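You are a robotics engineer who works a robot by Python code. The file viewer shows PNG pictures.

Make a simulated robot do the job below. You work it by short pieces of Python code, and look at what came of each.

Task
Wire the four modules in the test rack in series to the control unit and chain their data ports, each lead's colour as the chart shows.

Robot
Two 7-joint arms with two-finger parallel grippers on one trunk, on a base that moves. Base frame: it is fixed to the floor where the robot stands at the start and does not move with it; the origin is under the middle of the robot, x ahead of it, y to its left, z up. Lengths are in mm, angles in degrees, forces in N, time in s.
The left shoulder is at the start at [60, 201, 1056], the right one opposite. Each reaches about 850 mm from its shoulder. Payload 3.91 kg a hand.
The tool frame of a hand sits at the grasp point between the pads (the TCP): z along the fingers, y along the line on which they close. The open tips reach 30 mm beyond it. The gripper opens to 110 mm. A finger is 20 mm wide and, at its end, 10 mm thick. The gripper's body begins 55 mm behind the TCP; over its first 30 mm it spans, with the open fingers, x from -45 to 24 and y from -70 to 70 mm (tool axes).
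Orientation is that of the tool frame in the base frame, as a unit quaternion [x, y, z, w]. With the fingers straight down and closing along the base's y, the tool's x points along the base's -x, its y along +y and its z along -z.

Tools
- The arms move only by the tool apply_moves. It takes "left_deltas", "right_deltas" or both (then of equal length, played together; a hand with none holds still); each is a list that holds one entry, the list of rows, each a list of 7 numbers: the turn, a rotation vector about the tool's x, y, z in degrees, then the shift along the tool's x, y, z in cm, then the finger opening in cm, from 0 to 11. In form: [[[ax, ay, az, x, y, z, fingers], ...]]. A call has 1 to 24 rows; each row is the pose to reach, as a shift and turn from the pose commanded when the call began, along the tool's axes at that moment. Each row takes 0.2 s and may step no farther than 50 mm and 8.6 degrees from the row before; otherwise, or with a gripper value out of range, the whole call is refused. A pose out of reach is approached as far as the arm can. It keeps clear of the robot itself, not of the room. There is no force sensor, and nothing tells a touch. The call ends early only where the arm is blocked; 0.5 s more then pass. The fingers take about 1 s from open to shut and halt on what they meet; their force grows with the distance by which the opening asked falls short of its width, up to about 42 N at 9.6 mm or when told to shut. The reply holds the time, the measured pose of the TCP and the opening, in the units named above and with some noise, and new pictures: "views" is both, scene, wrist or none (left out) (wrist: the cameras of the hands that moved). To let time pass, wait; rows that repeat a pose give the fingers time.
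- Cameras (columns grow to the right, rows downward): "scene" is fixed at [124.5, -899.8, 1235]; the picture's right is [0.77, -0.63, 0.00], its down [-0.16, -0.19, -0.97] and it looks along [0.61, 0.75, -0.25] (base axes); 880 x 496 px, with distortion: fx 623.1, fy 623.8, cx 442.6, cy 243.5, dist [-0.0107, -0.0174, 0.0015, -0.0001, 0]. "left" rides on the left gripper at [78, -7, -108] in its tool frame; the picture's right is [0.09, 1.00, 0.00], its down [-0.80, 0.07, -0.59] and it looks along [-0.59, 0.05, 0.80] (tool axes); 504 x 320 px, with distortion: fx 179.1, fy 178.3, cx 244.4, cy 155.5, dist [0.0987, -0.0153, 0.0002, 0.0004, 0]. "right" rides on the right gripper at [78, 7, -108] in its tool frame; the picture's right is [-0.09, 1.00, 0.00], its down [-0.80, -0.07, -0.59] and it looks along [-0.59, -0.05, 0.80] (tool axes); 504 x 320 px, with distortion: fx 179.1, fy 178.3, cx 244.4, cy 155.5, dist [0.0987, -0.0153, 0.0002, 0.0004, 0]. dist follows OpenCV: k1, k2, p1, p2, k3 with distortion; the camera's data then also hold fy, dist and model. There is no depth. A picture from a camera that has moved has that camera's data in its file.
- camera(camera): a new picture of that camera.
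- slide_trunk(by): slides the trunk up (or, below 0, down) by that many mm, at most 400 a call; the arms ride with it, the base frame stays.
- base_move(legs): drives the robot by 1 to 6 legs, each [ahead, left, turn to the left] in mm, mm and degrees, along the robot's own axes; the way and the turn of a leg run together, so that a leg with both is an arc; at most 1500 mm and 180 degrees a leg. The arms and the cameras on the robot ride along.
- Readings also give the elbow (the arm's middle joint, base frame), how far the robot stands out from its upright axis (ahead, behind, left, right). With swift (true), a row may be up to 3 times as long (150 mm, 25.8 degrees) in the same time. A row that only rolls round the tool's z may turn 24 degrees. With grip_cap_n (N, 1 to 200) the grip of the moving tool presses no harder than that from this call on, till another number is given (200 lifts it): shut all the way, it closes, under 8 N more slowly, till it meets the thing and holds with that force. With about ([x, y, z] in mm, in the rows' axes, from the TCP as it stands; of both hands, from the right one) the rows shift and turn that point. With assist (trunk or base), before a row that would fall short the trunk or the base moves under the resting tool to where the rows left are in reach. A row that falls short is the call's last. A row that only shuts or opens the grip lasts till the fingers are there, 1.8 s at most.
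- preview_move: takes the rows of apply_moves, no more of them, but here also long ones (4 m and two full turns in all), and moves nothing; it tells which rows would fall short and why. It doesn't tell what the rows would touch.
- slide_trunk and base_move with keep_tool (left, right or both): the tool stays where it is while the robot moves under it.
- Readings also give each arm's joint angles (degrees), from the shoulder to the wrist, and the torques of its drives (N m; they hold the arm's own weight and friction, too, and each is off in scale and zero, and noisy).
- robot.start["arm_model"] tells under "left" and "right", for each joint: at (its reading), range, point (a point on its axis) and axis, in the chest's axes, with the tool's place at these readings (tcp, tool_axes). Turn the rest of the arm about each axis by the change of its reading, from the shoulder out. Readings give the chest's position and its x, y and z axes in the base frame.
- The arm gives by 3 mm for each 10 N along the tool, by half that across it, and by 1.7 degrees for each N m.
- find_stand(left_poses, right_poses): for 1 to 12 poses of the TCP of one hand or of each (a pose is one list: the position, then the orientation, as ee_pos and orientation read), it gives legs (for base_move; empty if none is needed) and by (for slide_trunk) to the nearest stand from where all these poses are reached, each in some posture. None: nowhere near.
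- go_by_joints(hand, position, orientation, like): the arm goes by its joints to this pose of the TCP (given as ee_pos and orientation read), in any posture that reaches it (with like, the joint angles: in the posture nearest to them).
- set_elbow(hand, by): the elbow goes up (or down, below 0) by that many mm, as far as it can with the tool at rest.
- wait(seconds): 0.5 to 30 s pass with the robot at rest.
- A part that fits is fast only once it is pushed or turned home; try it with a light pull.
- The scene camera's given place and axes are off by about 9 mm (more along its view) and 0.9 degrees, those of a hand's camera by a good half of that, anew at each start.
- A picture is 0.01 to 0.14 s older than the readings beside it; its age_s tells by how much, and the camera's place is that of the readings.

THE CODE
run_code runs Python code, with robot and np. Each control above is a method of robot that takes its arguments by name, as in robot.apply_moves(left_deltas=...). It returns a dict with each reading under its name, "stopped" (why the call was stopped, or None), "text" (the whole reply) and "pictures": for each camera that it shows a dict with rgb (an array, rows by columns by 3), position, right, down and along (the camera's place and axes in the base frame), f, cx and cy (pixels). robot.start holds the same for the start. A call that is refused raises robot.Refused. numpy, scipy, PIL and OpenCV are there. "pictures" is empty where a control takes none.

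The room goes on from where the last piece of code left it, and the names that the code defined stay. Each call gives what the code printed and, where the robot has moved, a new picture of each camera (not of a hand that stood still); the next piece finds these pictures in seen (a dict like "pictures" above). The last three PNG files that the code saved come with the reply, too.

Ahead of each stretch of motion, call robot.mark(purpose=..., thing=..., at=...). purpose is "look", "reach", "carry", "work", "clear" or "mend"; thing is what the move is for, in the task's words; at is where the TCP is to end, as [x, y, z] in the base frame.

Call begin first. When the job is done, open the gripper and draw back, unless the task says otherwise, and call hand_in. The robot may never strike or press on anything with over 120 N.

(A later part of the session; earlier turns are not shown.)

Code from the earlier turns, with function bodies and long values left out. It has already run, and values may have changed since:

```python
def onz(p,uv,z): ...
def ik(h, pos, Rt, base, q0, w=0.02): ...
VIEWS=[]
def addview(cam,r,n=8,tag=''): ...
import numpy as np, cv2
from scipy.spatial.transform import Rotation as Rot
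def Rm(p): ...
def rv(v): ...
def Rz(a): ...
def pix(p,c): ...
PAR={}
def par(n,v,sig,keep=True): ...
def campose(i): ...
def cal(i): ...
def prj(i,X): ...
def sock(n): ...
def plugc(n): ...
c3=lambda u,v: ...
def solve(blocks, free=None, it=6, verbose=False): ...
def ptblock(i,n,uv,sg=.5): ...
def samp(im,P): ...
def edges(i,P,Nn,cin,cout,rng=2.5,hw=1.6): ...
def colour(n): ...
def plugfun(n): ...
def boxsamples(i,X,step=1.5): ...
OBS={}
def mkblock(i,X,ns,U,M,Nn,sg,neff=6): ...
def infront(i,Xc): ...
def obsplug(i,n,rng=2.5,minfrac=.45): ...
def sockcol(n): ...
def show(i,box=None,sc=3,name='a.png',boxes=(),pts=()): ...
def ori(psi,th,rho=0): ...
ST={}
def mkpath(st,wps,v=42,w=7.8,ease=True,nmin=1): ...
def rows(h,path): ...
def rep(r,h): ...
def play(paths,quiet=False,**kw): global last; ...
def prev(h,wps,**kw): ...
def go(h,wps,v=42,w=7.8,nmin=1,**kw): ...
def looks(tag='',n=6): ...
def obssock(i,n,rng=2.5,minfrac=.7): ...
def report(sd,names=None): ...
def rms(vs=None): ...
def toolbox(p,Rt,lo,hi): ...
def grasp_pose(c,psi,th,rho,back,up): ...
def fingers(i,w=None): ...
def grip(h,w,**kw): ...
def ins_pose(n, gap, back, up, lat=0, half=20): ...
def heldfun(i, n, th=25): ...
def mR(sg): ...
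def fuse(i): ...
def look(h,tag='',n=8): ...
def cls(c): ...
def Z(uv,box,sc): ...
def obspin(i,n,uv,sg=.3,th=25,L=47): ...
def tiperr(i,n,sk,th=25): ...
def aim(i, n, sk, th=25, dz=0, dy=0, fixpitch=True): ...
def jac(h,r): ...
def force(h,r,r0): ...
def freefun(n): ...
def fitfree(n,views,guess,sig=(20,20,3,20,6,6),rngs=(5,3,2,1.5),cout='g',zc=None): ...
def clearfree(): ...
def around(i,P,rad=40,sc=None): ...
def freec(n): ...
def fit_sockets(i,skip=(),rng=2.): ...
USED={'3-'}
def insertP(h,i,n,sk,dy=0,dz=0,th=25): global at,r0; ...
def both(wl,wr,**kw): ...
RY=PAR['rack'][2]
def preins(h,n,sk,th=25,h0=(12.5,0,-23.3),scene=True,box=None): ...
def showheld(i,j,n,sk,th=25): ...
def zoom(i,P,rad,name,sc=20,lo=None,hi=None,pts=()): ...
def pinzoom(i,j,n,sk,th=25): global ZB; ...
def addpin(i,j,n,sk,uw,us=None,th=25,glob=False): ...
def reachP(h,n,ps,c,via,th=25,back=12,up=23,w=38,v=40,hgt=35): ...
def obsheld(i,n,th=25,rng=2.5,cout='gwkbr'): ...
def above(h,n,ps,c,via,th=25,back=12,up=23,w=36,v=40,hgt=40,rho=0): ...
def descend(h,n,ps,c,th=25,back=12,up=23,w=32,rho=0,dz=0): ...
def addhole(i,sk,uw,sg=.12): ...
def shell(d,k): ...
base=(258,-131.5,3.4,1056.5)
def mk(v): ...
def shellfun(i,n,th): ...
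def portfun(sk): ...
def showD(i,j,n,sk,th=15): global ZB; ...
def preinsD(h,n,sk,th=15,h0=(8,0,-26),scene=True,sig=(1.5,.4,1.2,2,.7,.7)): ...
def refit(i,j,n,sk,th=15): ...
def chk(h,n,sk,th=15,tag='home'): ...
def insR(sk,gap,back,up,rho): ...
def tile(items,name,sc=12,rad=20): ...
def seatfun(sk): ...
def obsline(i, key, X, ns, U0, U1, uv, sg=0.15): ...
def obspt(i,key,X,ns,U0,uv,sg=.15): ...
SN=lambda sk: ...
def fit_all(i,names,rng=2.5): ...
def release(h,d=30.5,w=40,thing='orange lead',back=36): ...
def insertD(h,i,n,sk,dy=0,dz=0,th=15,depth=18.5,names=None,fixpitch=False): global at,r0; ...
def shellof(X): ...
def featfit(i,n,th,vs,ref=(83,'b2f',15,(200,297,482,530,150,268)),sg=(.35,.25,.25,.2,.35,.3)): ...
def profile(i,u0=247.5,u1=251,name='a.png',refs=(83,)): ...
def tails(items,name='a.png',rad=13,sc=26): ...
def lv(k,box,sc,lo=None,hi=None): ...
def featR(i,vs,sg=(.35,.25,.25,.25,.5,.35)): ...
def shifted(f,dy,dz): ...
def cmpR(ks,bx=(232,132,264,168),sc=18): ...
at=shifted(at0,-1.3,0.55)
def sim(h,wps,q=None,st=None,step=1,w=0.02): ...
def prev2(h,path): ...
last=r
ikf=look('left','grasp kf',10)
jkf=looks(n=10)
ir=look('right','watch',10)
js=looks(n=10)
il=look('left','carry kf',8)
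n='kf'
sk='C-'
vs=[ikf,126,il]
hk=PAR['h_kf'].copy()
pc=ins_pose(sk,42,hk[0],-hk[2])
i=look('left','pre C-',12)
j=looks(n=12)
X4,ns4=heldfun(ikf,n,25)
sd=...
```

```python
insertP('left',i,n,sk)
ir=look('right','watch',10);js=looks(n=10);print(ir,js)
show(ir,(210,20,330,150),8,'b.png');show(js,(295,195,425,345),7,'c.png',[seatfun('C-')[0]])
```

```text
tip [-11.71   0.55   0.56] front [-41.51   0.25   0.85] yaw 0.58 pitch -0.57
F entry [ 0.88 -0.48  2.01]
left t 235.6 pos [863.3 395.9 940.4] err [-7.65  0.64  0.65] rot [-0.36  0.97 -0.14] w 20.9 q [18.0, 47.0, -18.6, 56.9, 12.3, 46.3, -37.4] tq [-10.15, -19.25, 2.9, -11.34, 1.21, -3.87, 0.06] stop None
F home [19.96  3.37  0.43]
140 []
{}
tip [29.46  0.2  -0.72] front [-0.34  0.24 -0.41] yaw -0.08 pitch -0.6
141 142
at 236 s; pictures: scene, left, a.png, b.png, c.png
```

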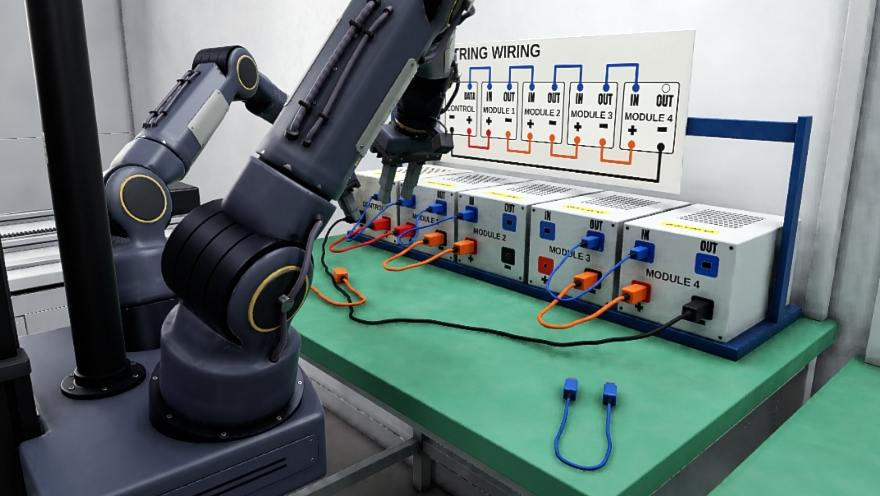

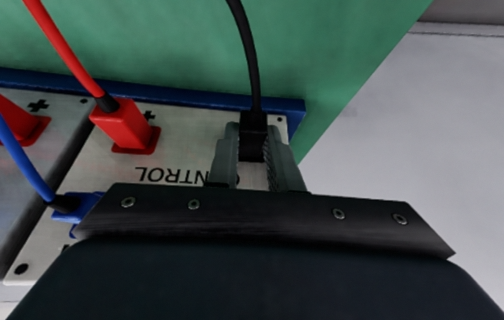

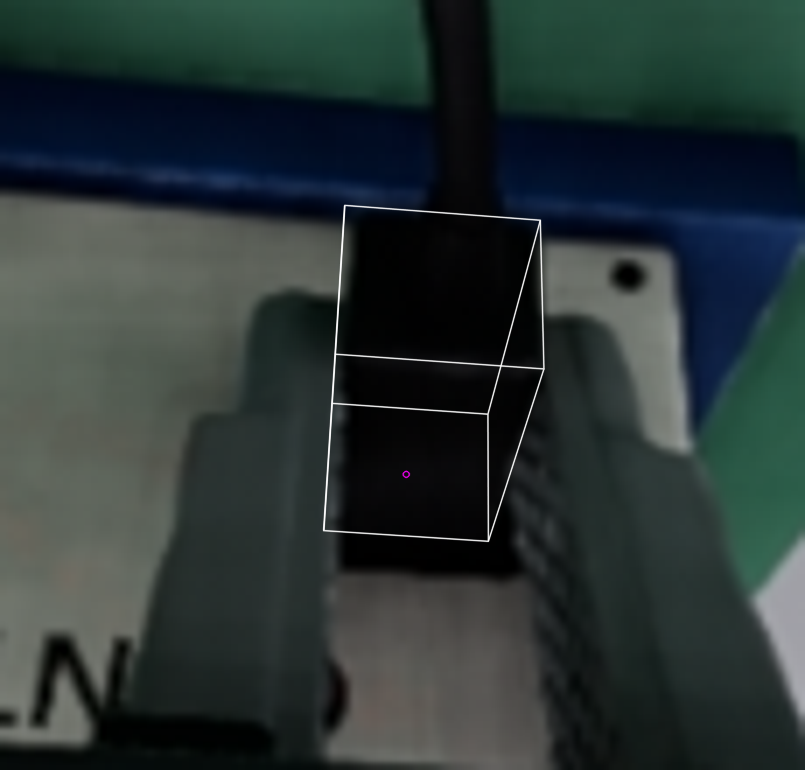

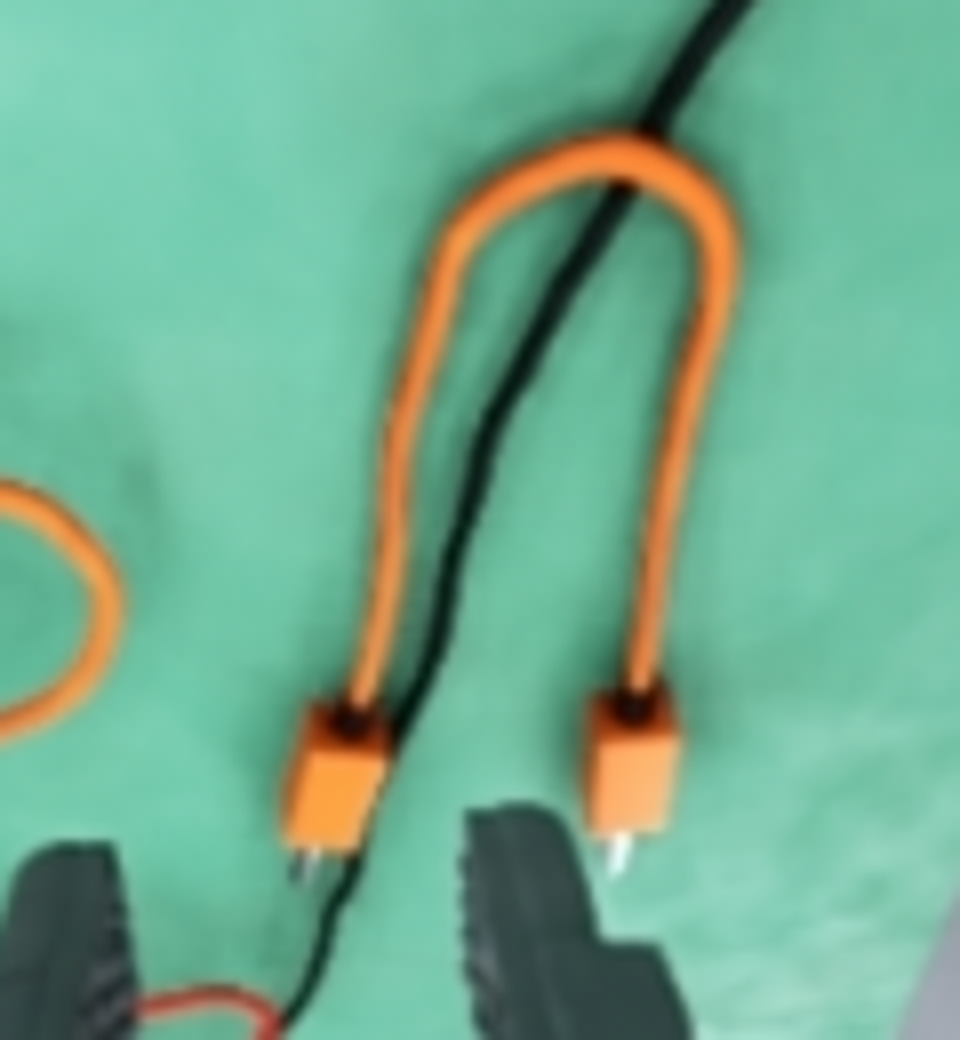

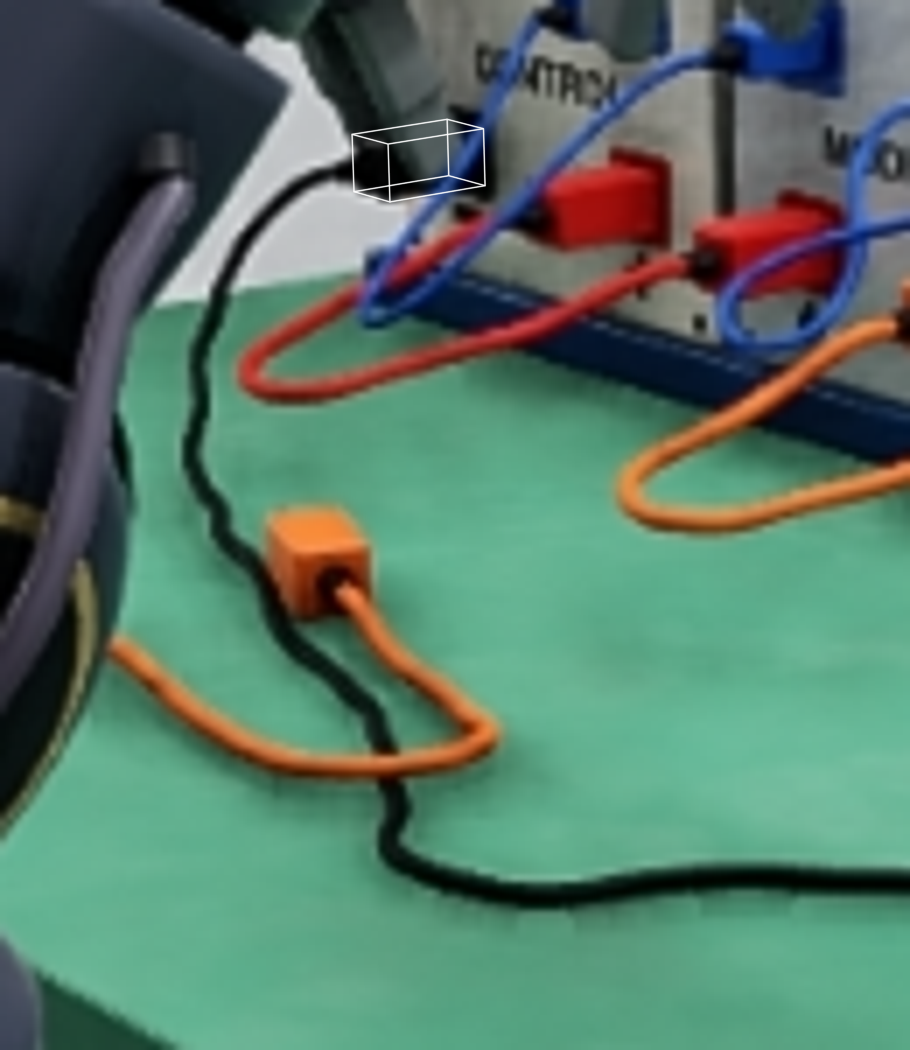

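```python
print(fit_sockets(141,USED));clearfree()
Xf=fitfree('o1l',[141,142],(692,155,68),sig=(20,20,1,20,3,3))
Xn=fitfree('o1r',[141],(618,158,86),sig=(20,20,.5,20,2,2))
show(141,(235,90,305,140),14,'a.png',[Xf,Xn]);show(142,(320,255,365,295),20,'b.png',[Xf])
print(last['text'])
cb=plugc('b4l');print(cb,PAR['p_b4l'],PAR['p_b4r'])
for th,rho in((15,0),(25,0),(15,-10),(15,-20),(5,0)):
    g=grasp_pose(cb,38,th,rho,8,25)
    print(th,rho,ik('left',g,ori(38,th,rho),base,[-50,70,10,30,0,60,20]))
print(robot.find_stand(left_poses=[list(map(float,grasp_pose(cb,38,15,0,8,25)))+list(map(float,Rot.from_matrix(ori(38,15)).as_quat()))]))
```

```text
[]
o1l [701.32 154.46   9.93  72.35   0.86   0.01] [0.34 0.78 0.4  0.9  1.18 1.71] [1.0, 1.0]
o1r [618.78 159.36  10.01  92.54  -0.11  -0.57] [0.33 1.03 0.5  1.21 1.75 1.51] [0.4]
t: 235.6
left_ee_pos: [863.3, 395.9, 940.4]
left_orientation: [-0.03, 0.976, 0.004, 0.218]
left_width: 20.9
left_joint angles: [18.0, 47.0, -18.6, 56.9, 12.3, 46.3, -37.4]
left_joint torques: [-10.15, -19.25, 2.9, -11.34, 1.21, -3.87, 0.06]
left_elbow: [532.0, 238.9, 1249.5]
right_ee_pos: [704.2, -49.5, 1068.9]
right_orientation: [0.69, -0.69, -0.152, -0.155]
right_width: 34.8
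right_joint angles: [-13.1, 33.9, 25.6, 89.0, -13.0, 56.2, -45.9]
right_joint torques: [-3.89, -11.92, 3.6, -5.9, 0.18, -0.27, -0.03]
right_elbow: [515.1, -373.1, 1336.6]
left joints allow a turn about the tool's z of: [160.0, -230.0]
trunk travel left (down, up): [-500.0, 90.0]
robot x, y, heading: [256.6, -131.7, 3.4]
stands out: [658.0, 287.0, 546.0, 331.0]
chest position: [258.7, -130.1, 1056.2]
chest axes: [[0.9982, 0.0591, -0.0004], [-0.0591, 0.9982, -0.0006], [0.0004, 0.0006, 1.0]]
[ 699.45 -438.78  860.84] [ 699.45 -438.78   35.44] [ 727.18 -478.13   35.39]
15 0 (array([-60.38, 103.28,  -8.6 ,   4.  , -16.08,  91.74,  95.56]), 0.5, array([ 484.86, -211.62, 1082.16]))
25 0 (array([-63.35, 104.85, -12.87,   4.  , -20.71,  92.52,  98.11]), 3.7, array([ 469.35, -221.31, 1075.79]))
15 -10 (array([-67.26,  87.68, -20.68,  39.59,  -4.81,  63.58,  99.7 ]), 0.0, array([ 452.32, -206.13, 1176.64]))
15 -20 (array([-74.06,  83.04, -29.53,  55.99,   4.29,  44.76,  99.38]), 0.0, array([ 413.99, -209.51, 1206.03]))
5 0 (array([-57.49,  99.65,  -5.77,   9.27,  -9.87,  88.41,  93.26]), 0.0, array([ 500.58, -198.81, 1100.17]))
{'stopped': None, 'text': 'legs: [[0.0, -150.0, 0.0]]\nby: 0.0', 'legs': [[0.0, -150.0, 0.0]], 'by': 0.0, 'pictures': {}}
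at 236 s; pictures: scene, a.png, b.png
```

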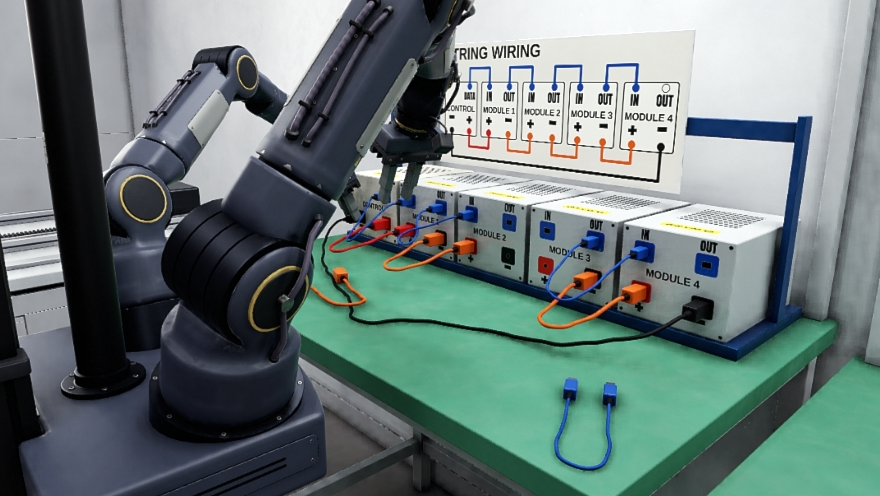

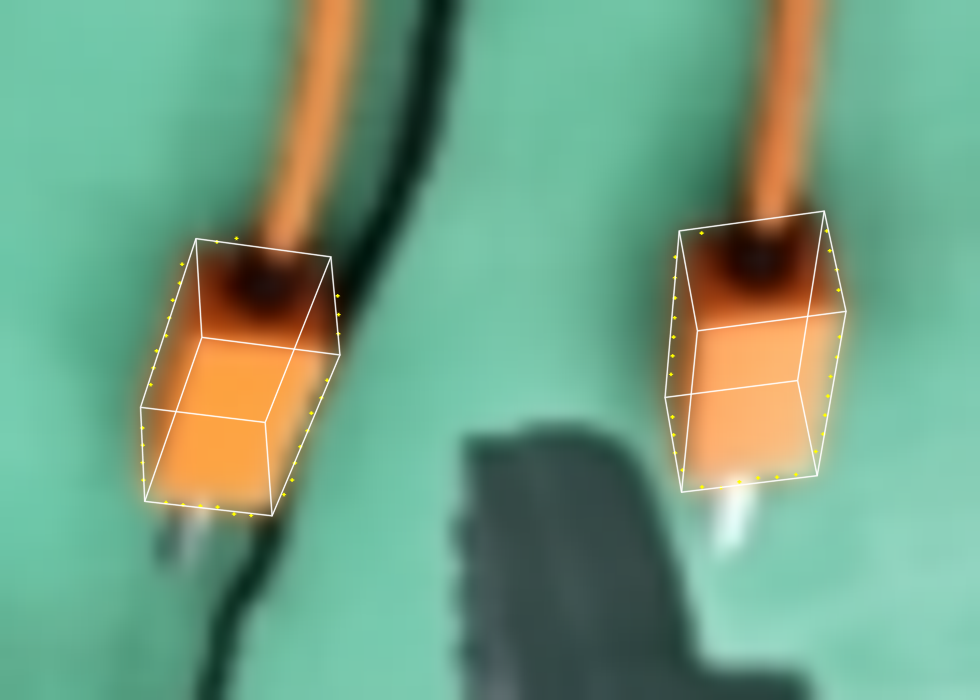

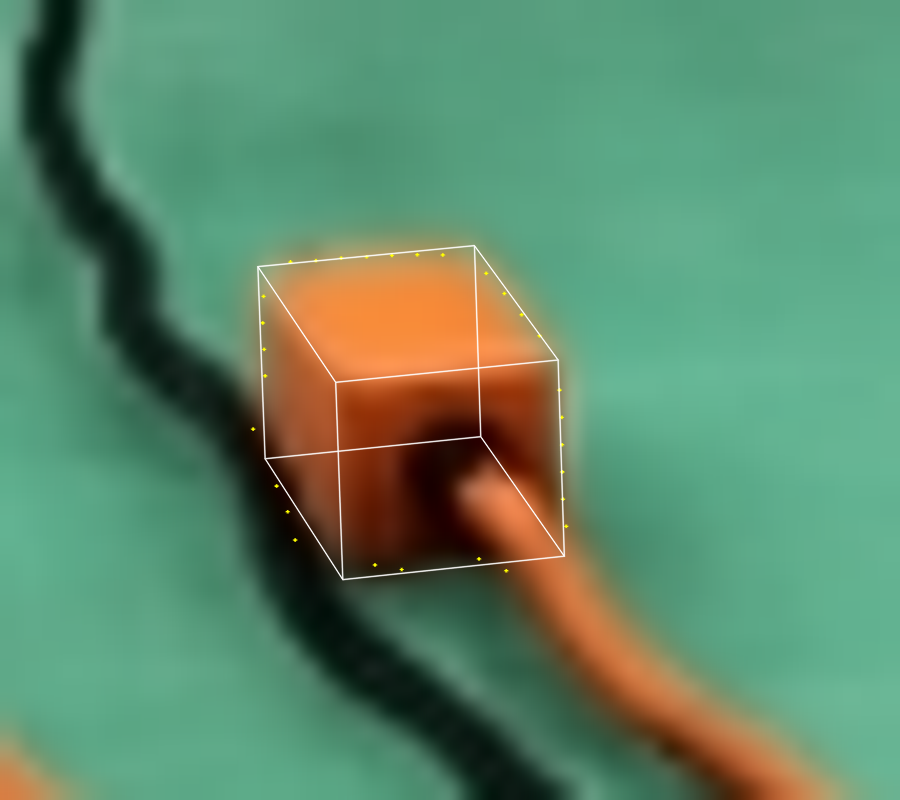

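```python
upL=release('left',30.5,35,'black lead',38)
c=freec('o1l');c[2]=863.9;ps=72.3;UP=27.5
g=grasp_pose(c,ps,25,0,12,UP);pre=g-35*ori(ps,25)[:,2]
pl=mkpath(ST['left'],[upL,(790,375,1060,15,25,0,36),(700,340,1120,55,25,0,36)],v=38)
p1=mkpath(ST['right'],[(690,75,985,76,25,0,34),(*pre,ps,25,0,34)],v=36)
pr=np.vstack([p1,[np.r_[pre+(g-pre)*u,ps,25,0,34] for u in(.5,.85,1)]]);print(len(pl),len(pr))
robot.mark(purpose='reach',thing='orange lead',at=[float(x) for x in g])
play({'left':pl,'right':pr})
i=look('right','at o1l');j=looks();X=freefun('o1l')[0]
show(i,(150,40,350,190),4,'a.png',[X]+fingers(i));show(j,(310,195,400,300),9,'b.png',[X,seatfun('C-')[0]]+fingers(i))
```

```text
10 11
left t 239.2 pos [ 699.6  339.9 1120.6] err [-0.4 -0.1  0.6] rot [0.36 0.03 0.13] w 34.5 q [-29.6, 12.3, -50.1, 88.6, -26.6, 56.6, 40.9] tq [-2.96, -5.15, 1.01, -6.53, -0.18, -0.34, 0.0] stop None
right t 239.2 pos [698.8 143.8 891.2] err [ 1.13  0.77 -0.2 ] rot [-0.01  0.22  0.17] w 34.8 q [-38.7, 66.6, 9.2, 74.5, -22.0, 32.2, -10.9] tq [-4.14, -17.47, 2.7, -5.53, 0.01, -0.47, -0.06] stop None
at 239 s; pictures: scene, right, left, a.png, b.png
```

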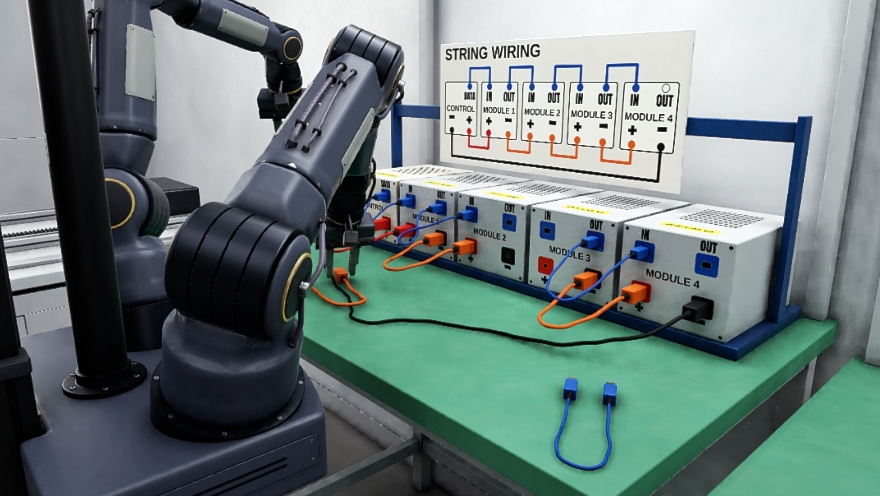

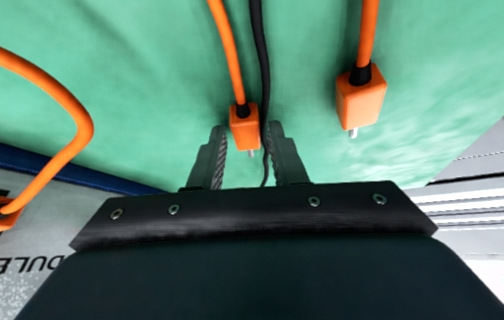

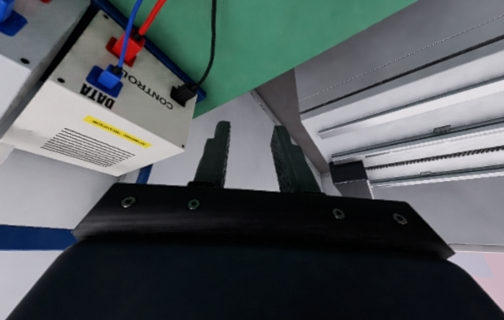

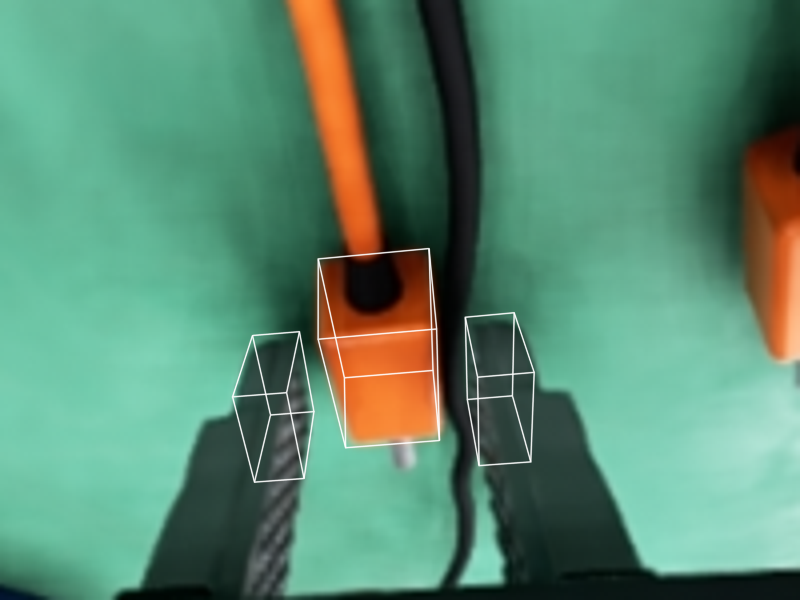

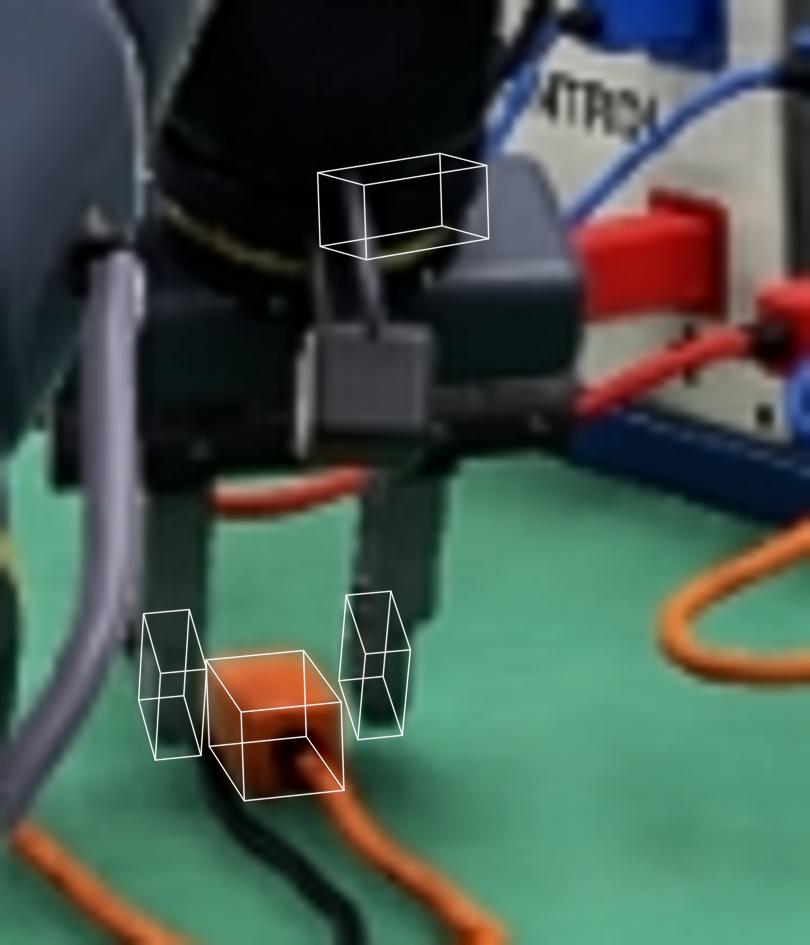

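```python
r=grip('right',0)
if 19.5<r['right_width']<22:
    n='o1l';sk='3+'
    p3=ins_pose(sk,42,12.3,28)
    robot.mark(purpose='carry',thing='orange lead',at=[float(x) for x in p3])
    wps=[(692,115,965,71,25,0,0),(695,20,1090,58,25,0,0),(735,-110,1105,28,25,0,0),(805,-175,1015,7,25,0,0),(*p3,RY,25,0,0)]
    go('right',wps,v=36)
    i,j=preins('right',n,sk,h0=(12.3,0,-28));pinzoom(i,j,n,sk)
```

```text
right t 240.2 pos [699.1 144.1 891.5] err [1.43 1.07 0.1 ] rot [0.   0.35 0.36] w 20.8 q [-38.7, 66.6, 9.3, 74.4, -21.9, 32.3, -11.0] tq [-4.29, -17.36, 2.77, -5.12, 0.04, -0.4, -0.01] stop None
right t 244.4 pos [ 865.9 -177.9  946. ] err [ 1.2  -0.94  0.62] rot [-0.16  0.04  0.26] w 20.8 q [-26.5, 46.3, -15.0, 85.7, -26.8, 32.3, 32.9] tq [-5.34, -14.96, 0.65, -5.73, -0.15, -0.46, 0.03] stop None
145 146 ['2-']
v145 [ 0.15  0.25  0.75  0.02 -0.01 -0.  ] [0.43 0.28 0.27 0.06 0.06 0.06]
h_o1l [ 10.62   0.41 -28.72   0.85   0.06   0.26] [0.4  0.14 0.3  1.14 0.51 0.71]
{(145, '2-'): 0.5, (145, 'ho1l'): 0.9, (146, 'ho1l'): 0.9}
tip [-12.77  -0.22   1.43] front [-42.58  -0.39   1.03] yaw 0.33 pitch 0.78
(490, 246, 554, 297) 12.5
  mark [304. 303.]
  mark [323. 410.]
  mark [305. 297.]
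  mark [414. 278.]
at 244 s; pictures: scene, right, a.png, b.png, c.png
```

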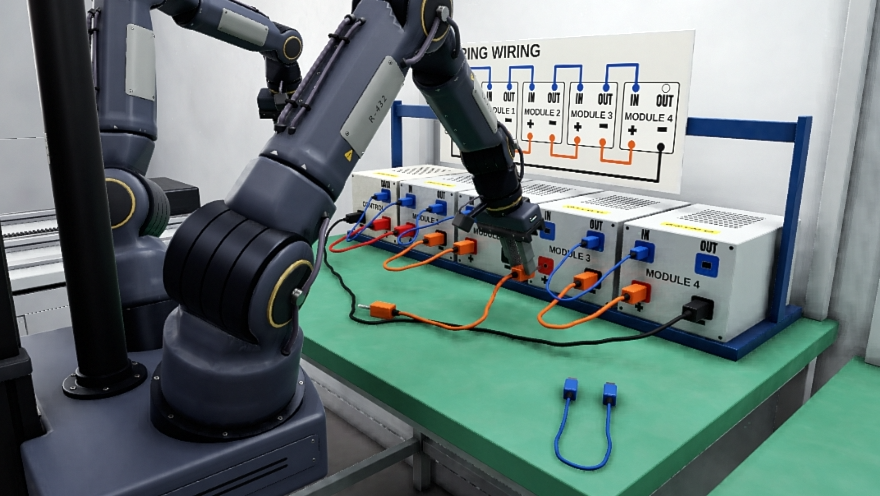

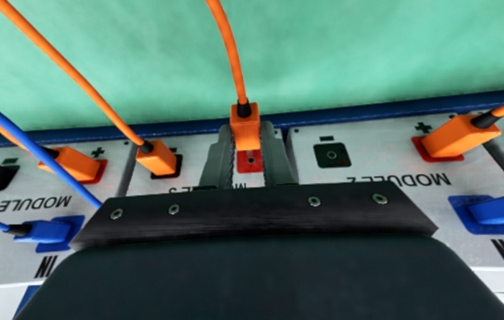

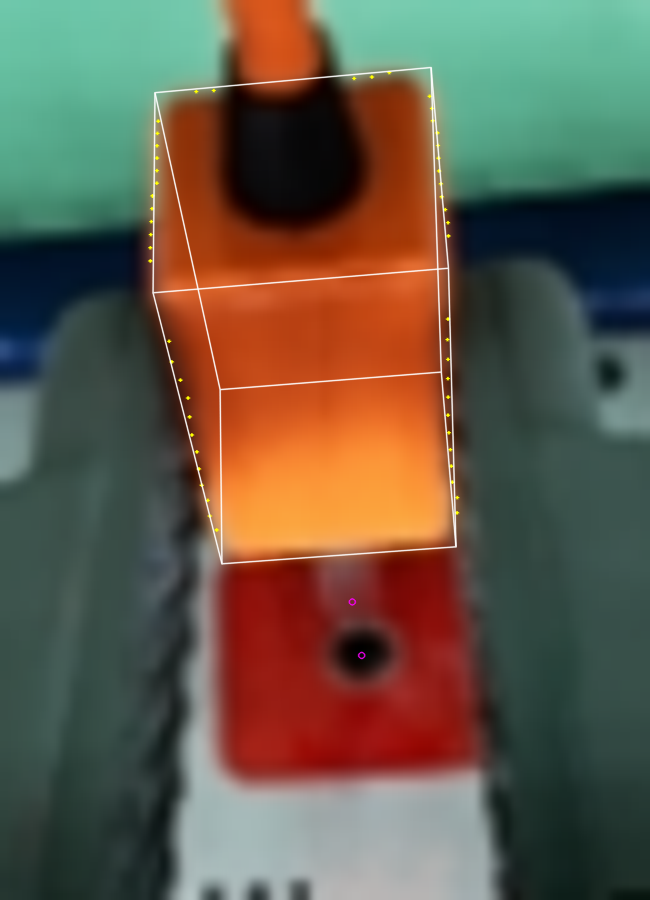

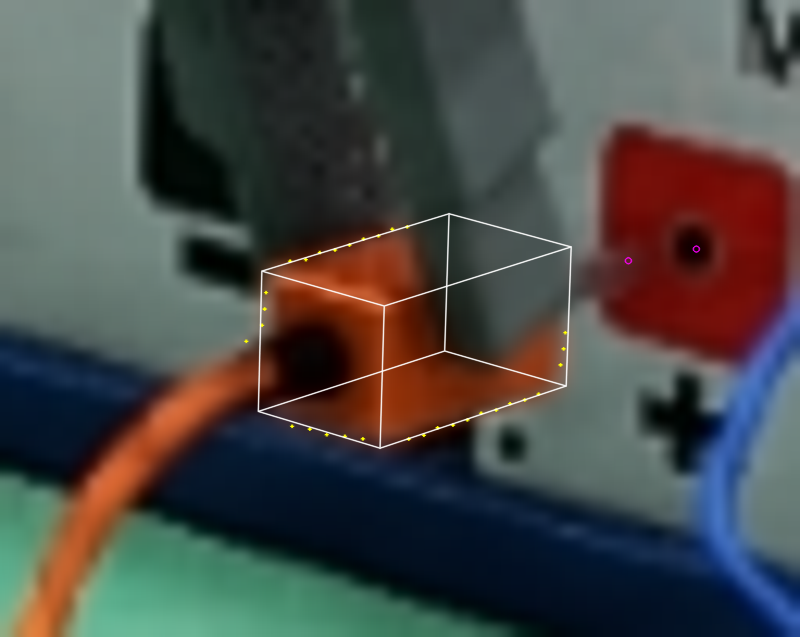

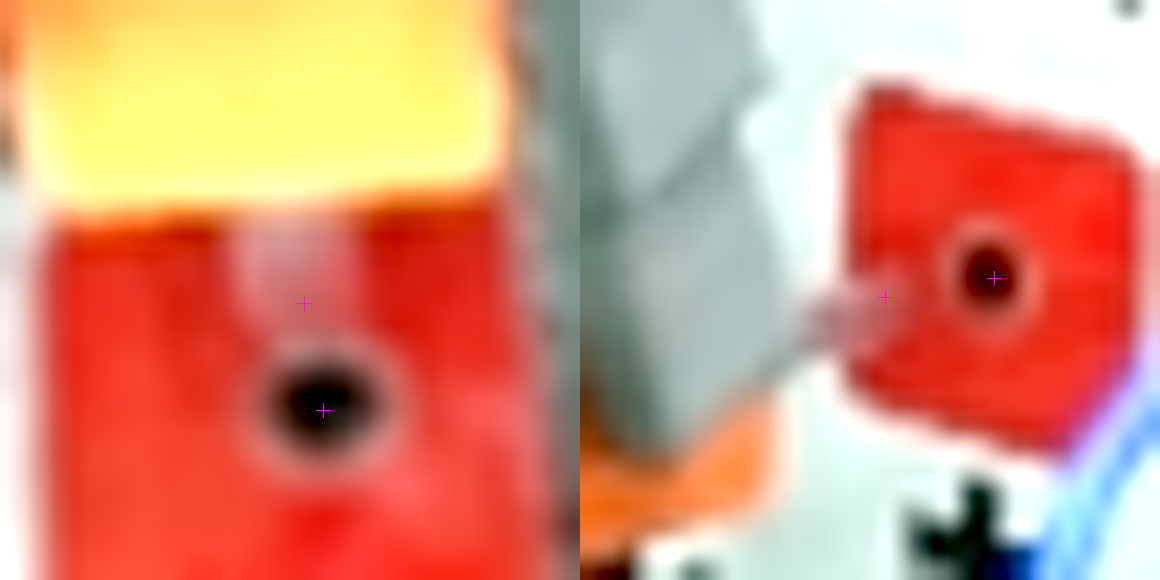

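```python
addhole(i,sk,(322,405));addpin(i,j,n,sk,(298,292),(301,305))
insertP('right',i,n,sk)
js=looks(n=12);show(js,(340,285,440,345),12,'b.png')
```

```text
v145 [ 0.22  0.28  0.9  -0.01 -0.02  0.01] [0.3  0.15 0.2  0.05 0.06 0.06]
h_o1l [ 10.56   0.35 -28.87   0.19  -0.21   0.14] [0.37 0.09 0.26 0.44 0.18 0.64]
{(145, '2-'): 0.4, (145, 'ho1l'): 0.9, (146, 'ho1l'): 1.0, (145, 'hole3+'): 0.8, (145, 'pino1l'): 0.1, (146, 'pino1l'): 0.3}
tip [-12.76  -0.49   0.86] front [-42.56  -0.53   0.79] yaw 0.08 pitch 0.13
tip [-12.76  -0.49   0.86] front [-42.56  -0.53   0.79] yaw 0.08 pitch 0.13
F entry [0.43 1.29 0.34]
right t 247.0 pos [ 909.6 -174.2  945.5] err [-4.74 -1.44  0.84] rot [-0.16  0.98  0.11] w 20.8 q [-22.3, 52.2, -12.0, 73.2, -24.4, 38.2, 28.3] tq [-4.18, -15.07, 0.66, -10.66, -0.47, -3.09, -0.14] stop None
F home [16.03  2.71 -2.98]
147 ['2-']
{(147, '2-'): 0.4, (147, 'ho1l'): 1.0}
tip [30.34  0.07 -0.02] front [0.53 0.16 0.16] yaw -0.19 pitch -0.33
at 247 s; pictures: scene, right, a.png, b.png
```

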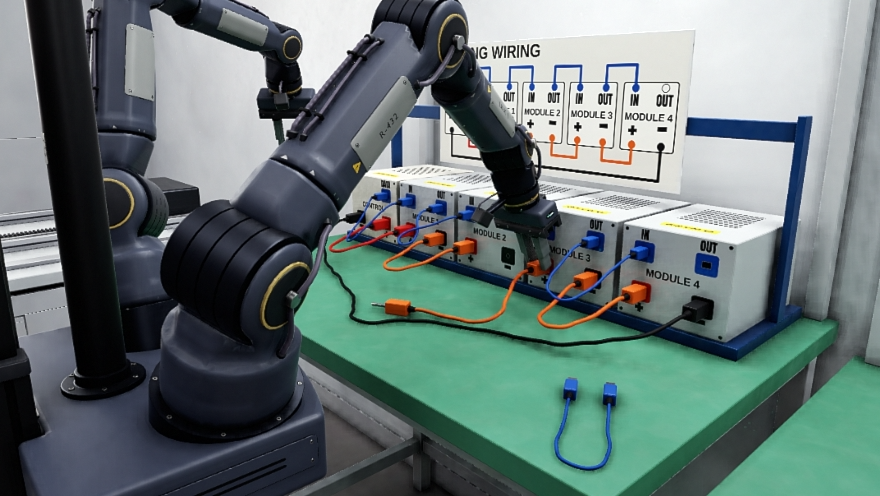

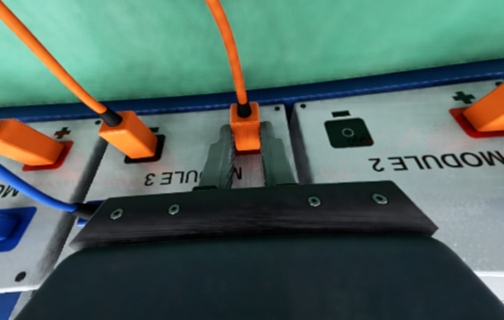

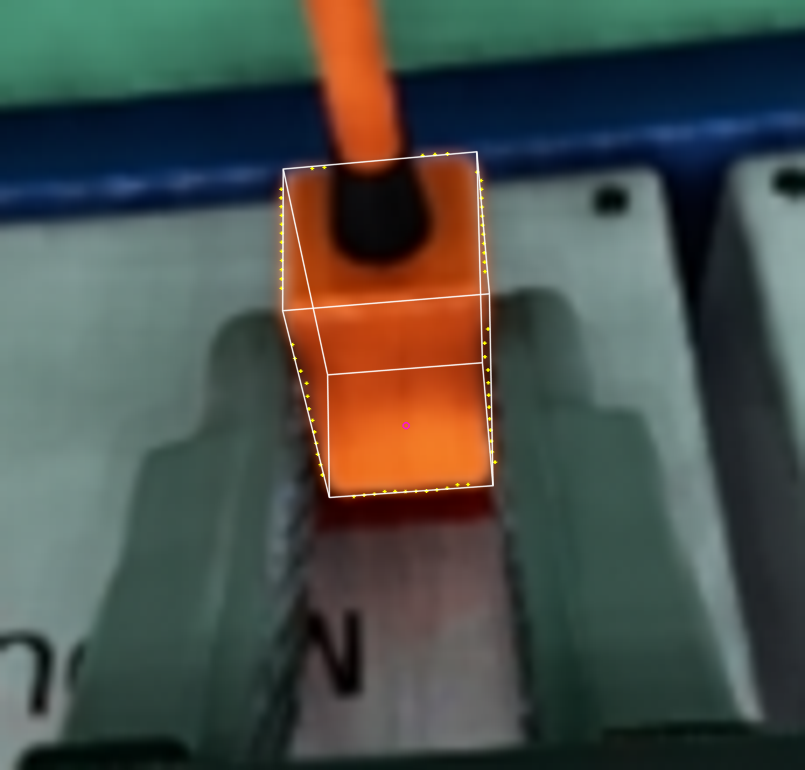

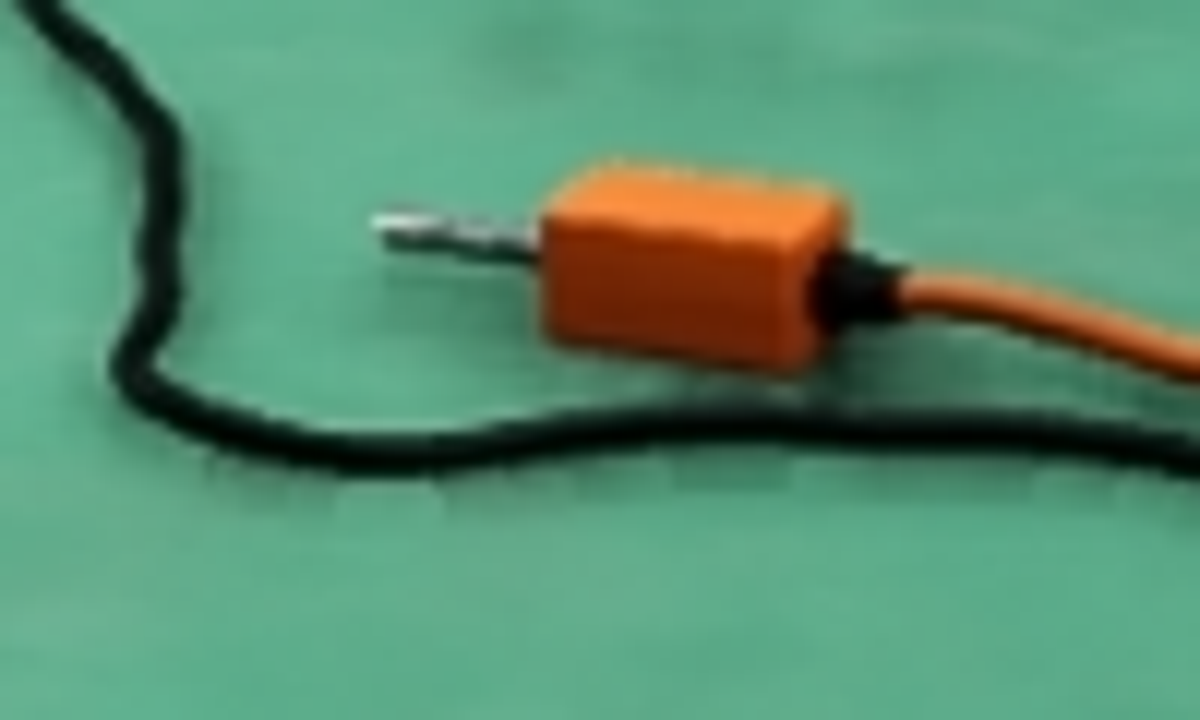

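```python
c0=onz(cal(js),Z((690,275),(340,285),12),864);print(c0)
clearfree();Xn=fitfree('o1r',[js],(c0[0],c0[1],125),sig=(20,20,.7,20,3,3));c=freec('o1r');ps=PAR['f_o1r'][3]
for u in (500,600,700,800,900):
    P=onz(cal(js),Z((u,{500:448,600:432,700:423,800:424,900:428}[u]),(340,285),12),857);print(np.round(Rz(ps).T@(P-c),1))
show(js,(365,290,425,330),20,'b.png',[Xn],[Xn(np.array([[47/40,0,0]]))[0]])
g=grasp_pose(c,ps,25,0,12,25);pre=g-35*ori(ps,25)[:,2]
p2=ins_pose('2-',42,12,25)
viaL=[(680,150,1110,90,25,0,36),(685,-50,1020,120,25,0,36)]
WL=viaL+[(*pre,ps,25,0,36),(*g,ps,25,0,36),(705,-60,940,100,25,0,36),(770,-65,965,45,25,0,36),(*p2,RY,25,0,36),(*ins_pose('2-',-7,12,25),RY,25,0,36)]
prev('left',WL);q=sim('left',WL,step=4)
for th,rho in((15,-6),(15,-10),(10,-8),(15,-14)):
    gb=grasp_pose(cb,36,th,rho,8,25.3);print(th,rho)
    prev('left',[(700,100,1100,40,20,0,30),(700,-250,1030,36,th,rho,30),(*(gb-40*ori(36,th,rho)[:,2]),36,th,rho,30),(*gb,36,th,rho,30)])
```

```text
[686.58 -68.94 864.  ]
o1r [689.48 -66.33   9.9  125.36   0.32   0.62] [1.14 1.68 0.69 4.75 1.81 1.67] [1.0]
[ 7.3 56.9 -6.7]
[-3.6 47.5 -6.7]
[-15.4  40.3  -6.7]
[-28.6  36.6  -6.7]
[-42.2  34.   -6.7]
32 rows: left hand would fall short: row 9, 10, 11, 12, 13, 14, 15, 16, 17, 18, 19, 20, 21, 22, 23, 24 (row 9: the arm would meet the other arm; short by 30.0 mm and 2.0 degrees; another posture of the arm reaches the last pose; with assist the robot looks for a place from which the rows are in reach)
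0 [ 697.  319. 1120.   59.   25.    0.] [-33.  13. -51.  90. -29.  58.  49.] 0.0 [ 364.  151. 1380.]
4 [ 680.  157. 1111.   89.   25.    0.] [-55.  23. -51.  94. -28.  76.  99.] 0.0 [ 380.   84. 1386.]
8 [ 682.    1. 1061.  113.   25.    0.] [-59.  43. -47.  86.  -9.  84. 129.] 0.0 [ 429.  -22. 1356.]
12 [704. -87. 932. 125.  25.   0.] [-54.  64. -41.  77.   5.  79. 145.] 0.0 [ 494.  -97. 1279.]
16 [703. -60. 936. 104.  25.   0.] [-56.  59. -39.  86.  -4.  69. 129.] 0.0 [ 476.  -85. 1302.]
20 [730. -61. 958.  73.  25.   0.] [-57.  54. -36.  89. -16.  59. 108.] 0.0 [ 462.  -63. 1323.]
24 [774. -66. 965.  42.  25.   0.] [-51.  50. -30.  90. -25.  48.  84.] 0.0 [ 473.  -31. 1331.]
28 [819. -82. 948.  12.  25.   0.] [-39.  49. -19.  88. -31.  36.  56.] 0.0 [ 508.    8. 1319.]
31 [907. -84. 942.   4.  25.   0.] [-28.  59. -10.  66. -28.  43.  38.] 0.0 [ 565.   23. 1267.]
15 -6
22 rows: left hand would fall short: row 13, 14, 15, 16, 17, 18, 19, 20, 21, 22 (row 13: the arm would meet the other arm; short by 33.0 mm and 1.0 degrees; another posture of the arm reaches the last pose; with assist the robot looks for a place from which the rows are in reach)
15 -10
22 rows: left hand would fall short: row 13, 14, 15, 16, 17, 18, 19, 20, 21, 22 (row 13: the arm would meet the other arm; short by 24.0 mm and 1.0 degrees; another posture of the arm reaches the last pose; with assist the robot looks for a place from which the rows are in reach)
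10 -8
22 rows: left hand would fall short: row 13, 14, 15, 16, 17, 18, 19, 20, 21, 22 (row 13: the arm would meet the other arm; short by 27.0 mm and 1.0 degrees; another posture of the arm reaches the last pose; with assist the robot looks for a place from which the rows are in reach)
15 -14
22 rows: left hand would fall short: row 13, 14, 15, 16, 17, 18, 19, 20, 21, 22 (row 13: the arm would meet the other arm; short by 13.0 mm and 1.0 degrees; another posture of the arm reaches the last pose; with assist the robot looks for a place from which the rows are in reach)
at 247 s; pictures: scene, b.png
```

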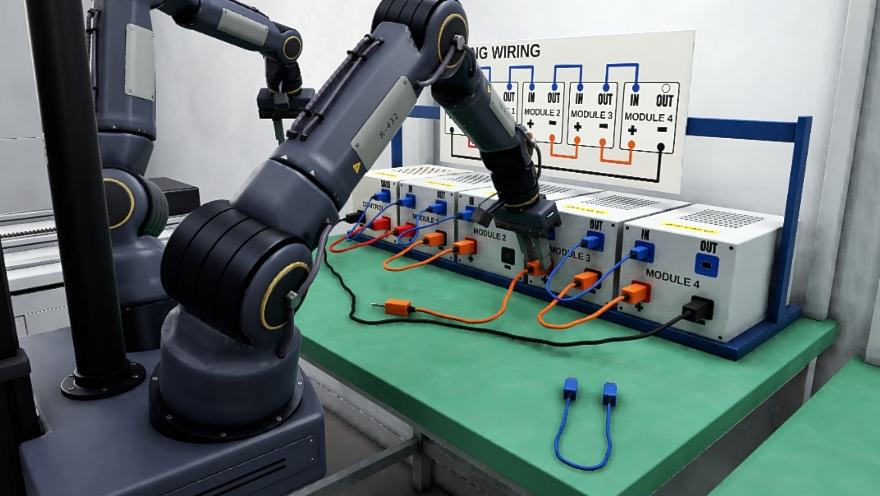

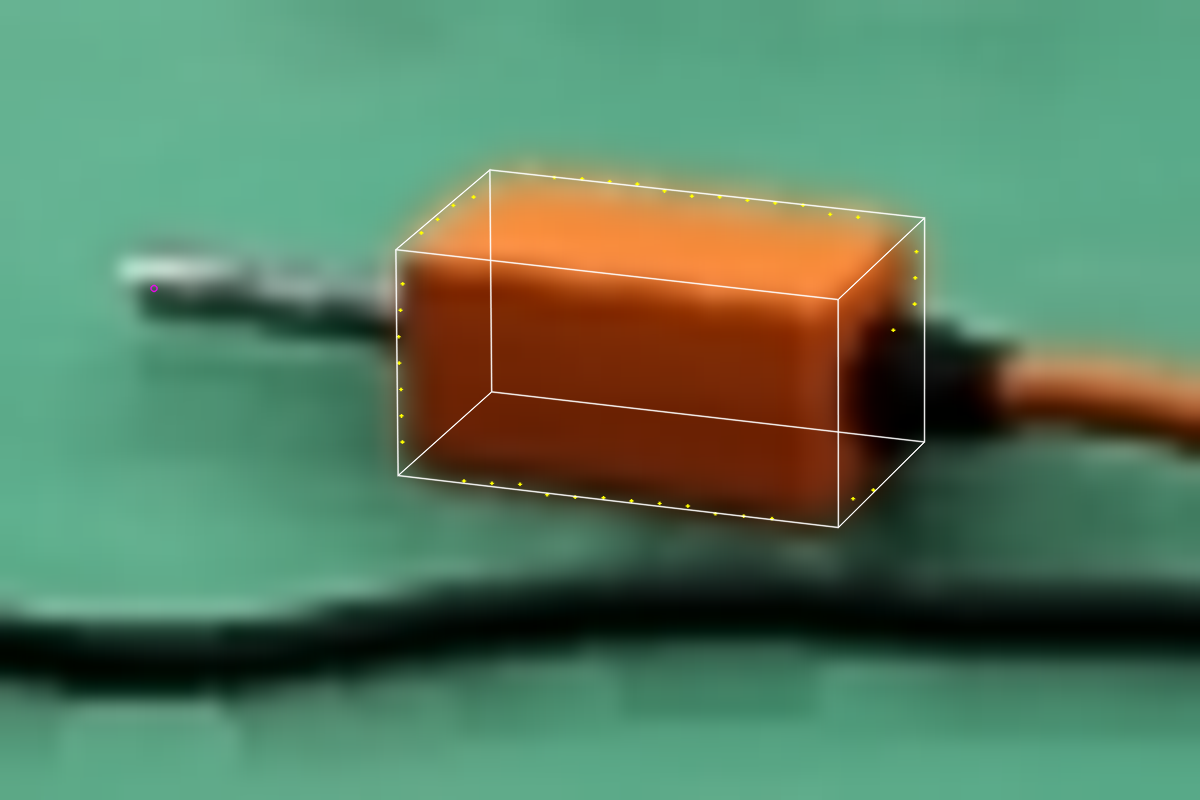

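```python
x=at(30.5);x[6]=35;upR=x.copy();upR[:3]-=38*ori(*x[3:6])[:,2]
c[2]=863.9
g=grasp_pose(c,ps,25,0,12,23.5);pre=g-40*ori(ps,25)[:,2]
pr=mkpath(x,[tuple(upR),(850,-230,1065,8,22,0,34),(830,-400,1085,22,17,0,30),(825,-520,1075,33,15,0,30)],v=42)
pl=mkpath(ST['left'],[(680,150,1110,90,25,0,36),(690,-55,1020,120,25,0,36),(*pre,ps,25,0,36)],v=36)
nn=max(len(pl),len(pr));pad=lambda p:np.array(list(p)+[p[-1]]*(nn-len(p)))
r=robot.preview_move(left_deltas=rows('left',pad(pl)),right_deltas=rows('right',pad(pr)));print(len(pl),len(pr),r['text'])
if 'every row' in r['text']:
    release('right',30.5,35,'orange lead',38)
    robot.mark(purpose='reach',thing='orange lead',at=[float(x) for x in g])
    play({'left':pl,'right':pr})
    i=look('left','above o1r');j=looks();clearfree()
    Xn=fitfree('o1r',[i,js],(c[0],c[1],ps),sig=(20,20,.7,20,3,3));b,sc=around(i,freec('o1r'),50);show(i,b,sc,'a.png',[Xn]+fingers(i))
    show(j,(490,180,720,340),5,'c.png',[seatfun('3+')[0],seatfun('4-')[0]])
```

```text
16 12 every row is in reach
left t 252.4 pos [705.6 -88.2 925.3] err [-0.61  1.7   1.65] rot [0.13 0.28 0.12] w 34.5 q [-54.0, 64.7, -40.5, 77.3, 5.5, 78.1, 144.7] tq [-4.8, -15.78, -2.27, -4.8, -0.24, 0.41, 0.05] stop None
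right t 252.4 pos [ 824.4 -519.1 1074.4] err [-0.6  0.9 -0.6] rot [ 0.01  0.03 -0.19] w 29.8 q [17.3, 26.1, -3.8, 66.6, -5.5, 70.7, -51.2] tq [-4.01, -14.03, 1.95, -6.33, 0.14, -0.13, -0.01] stop None
o1r [689.6  -66.94   9.83 121.92  -1.73   1.84] [0.22 0.3  0.22 0.51 1.13 0.88] [1.0, 0.9]
at 252 s; pictures: scene, right, left, a.png, c.png
```

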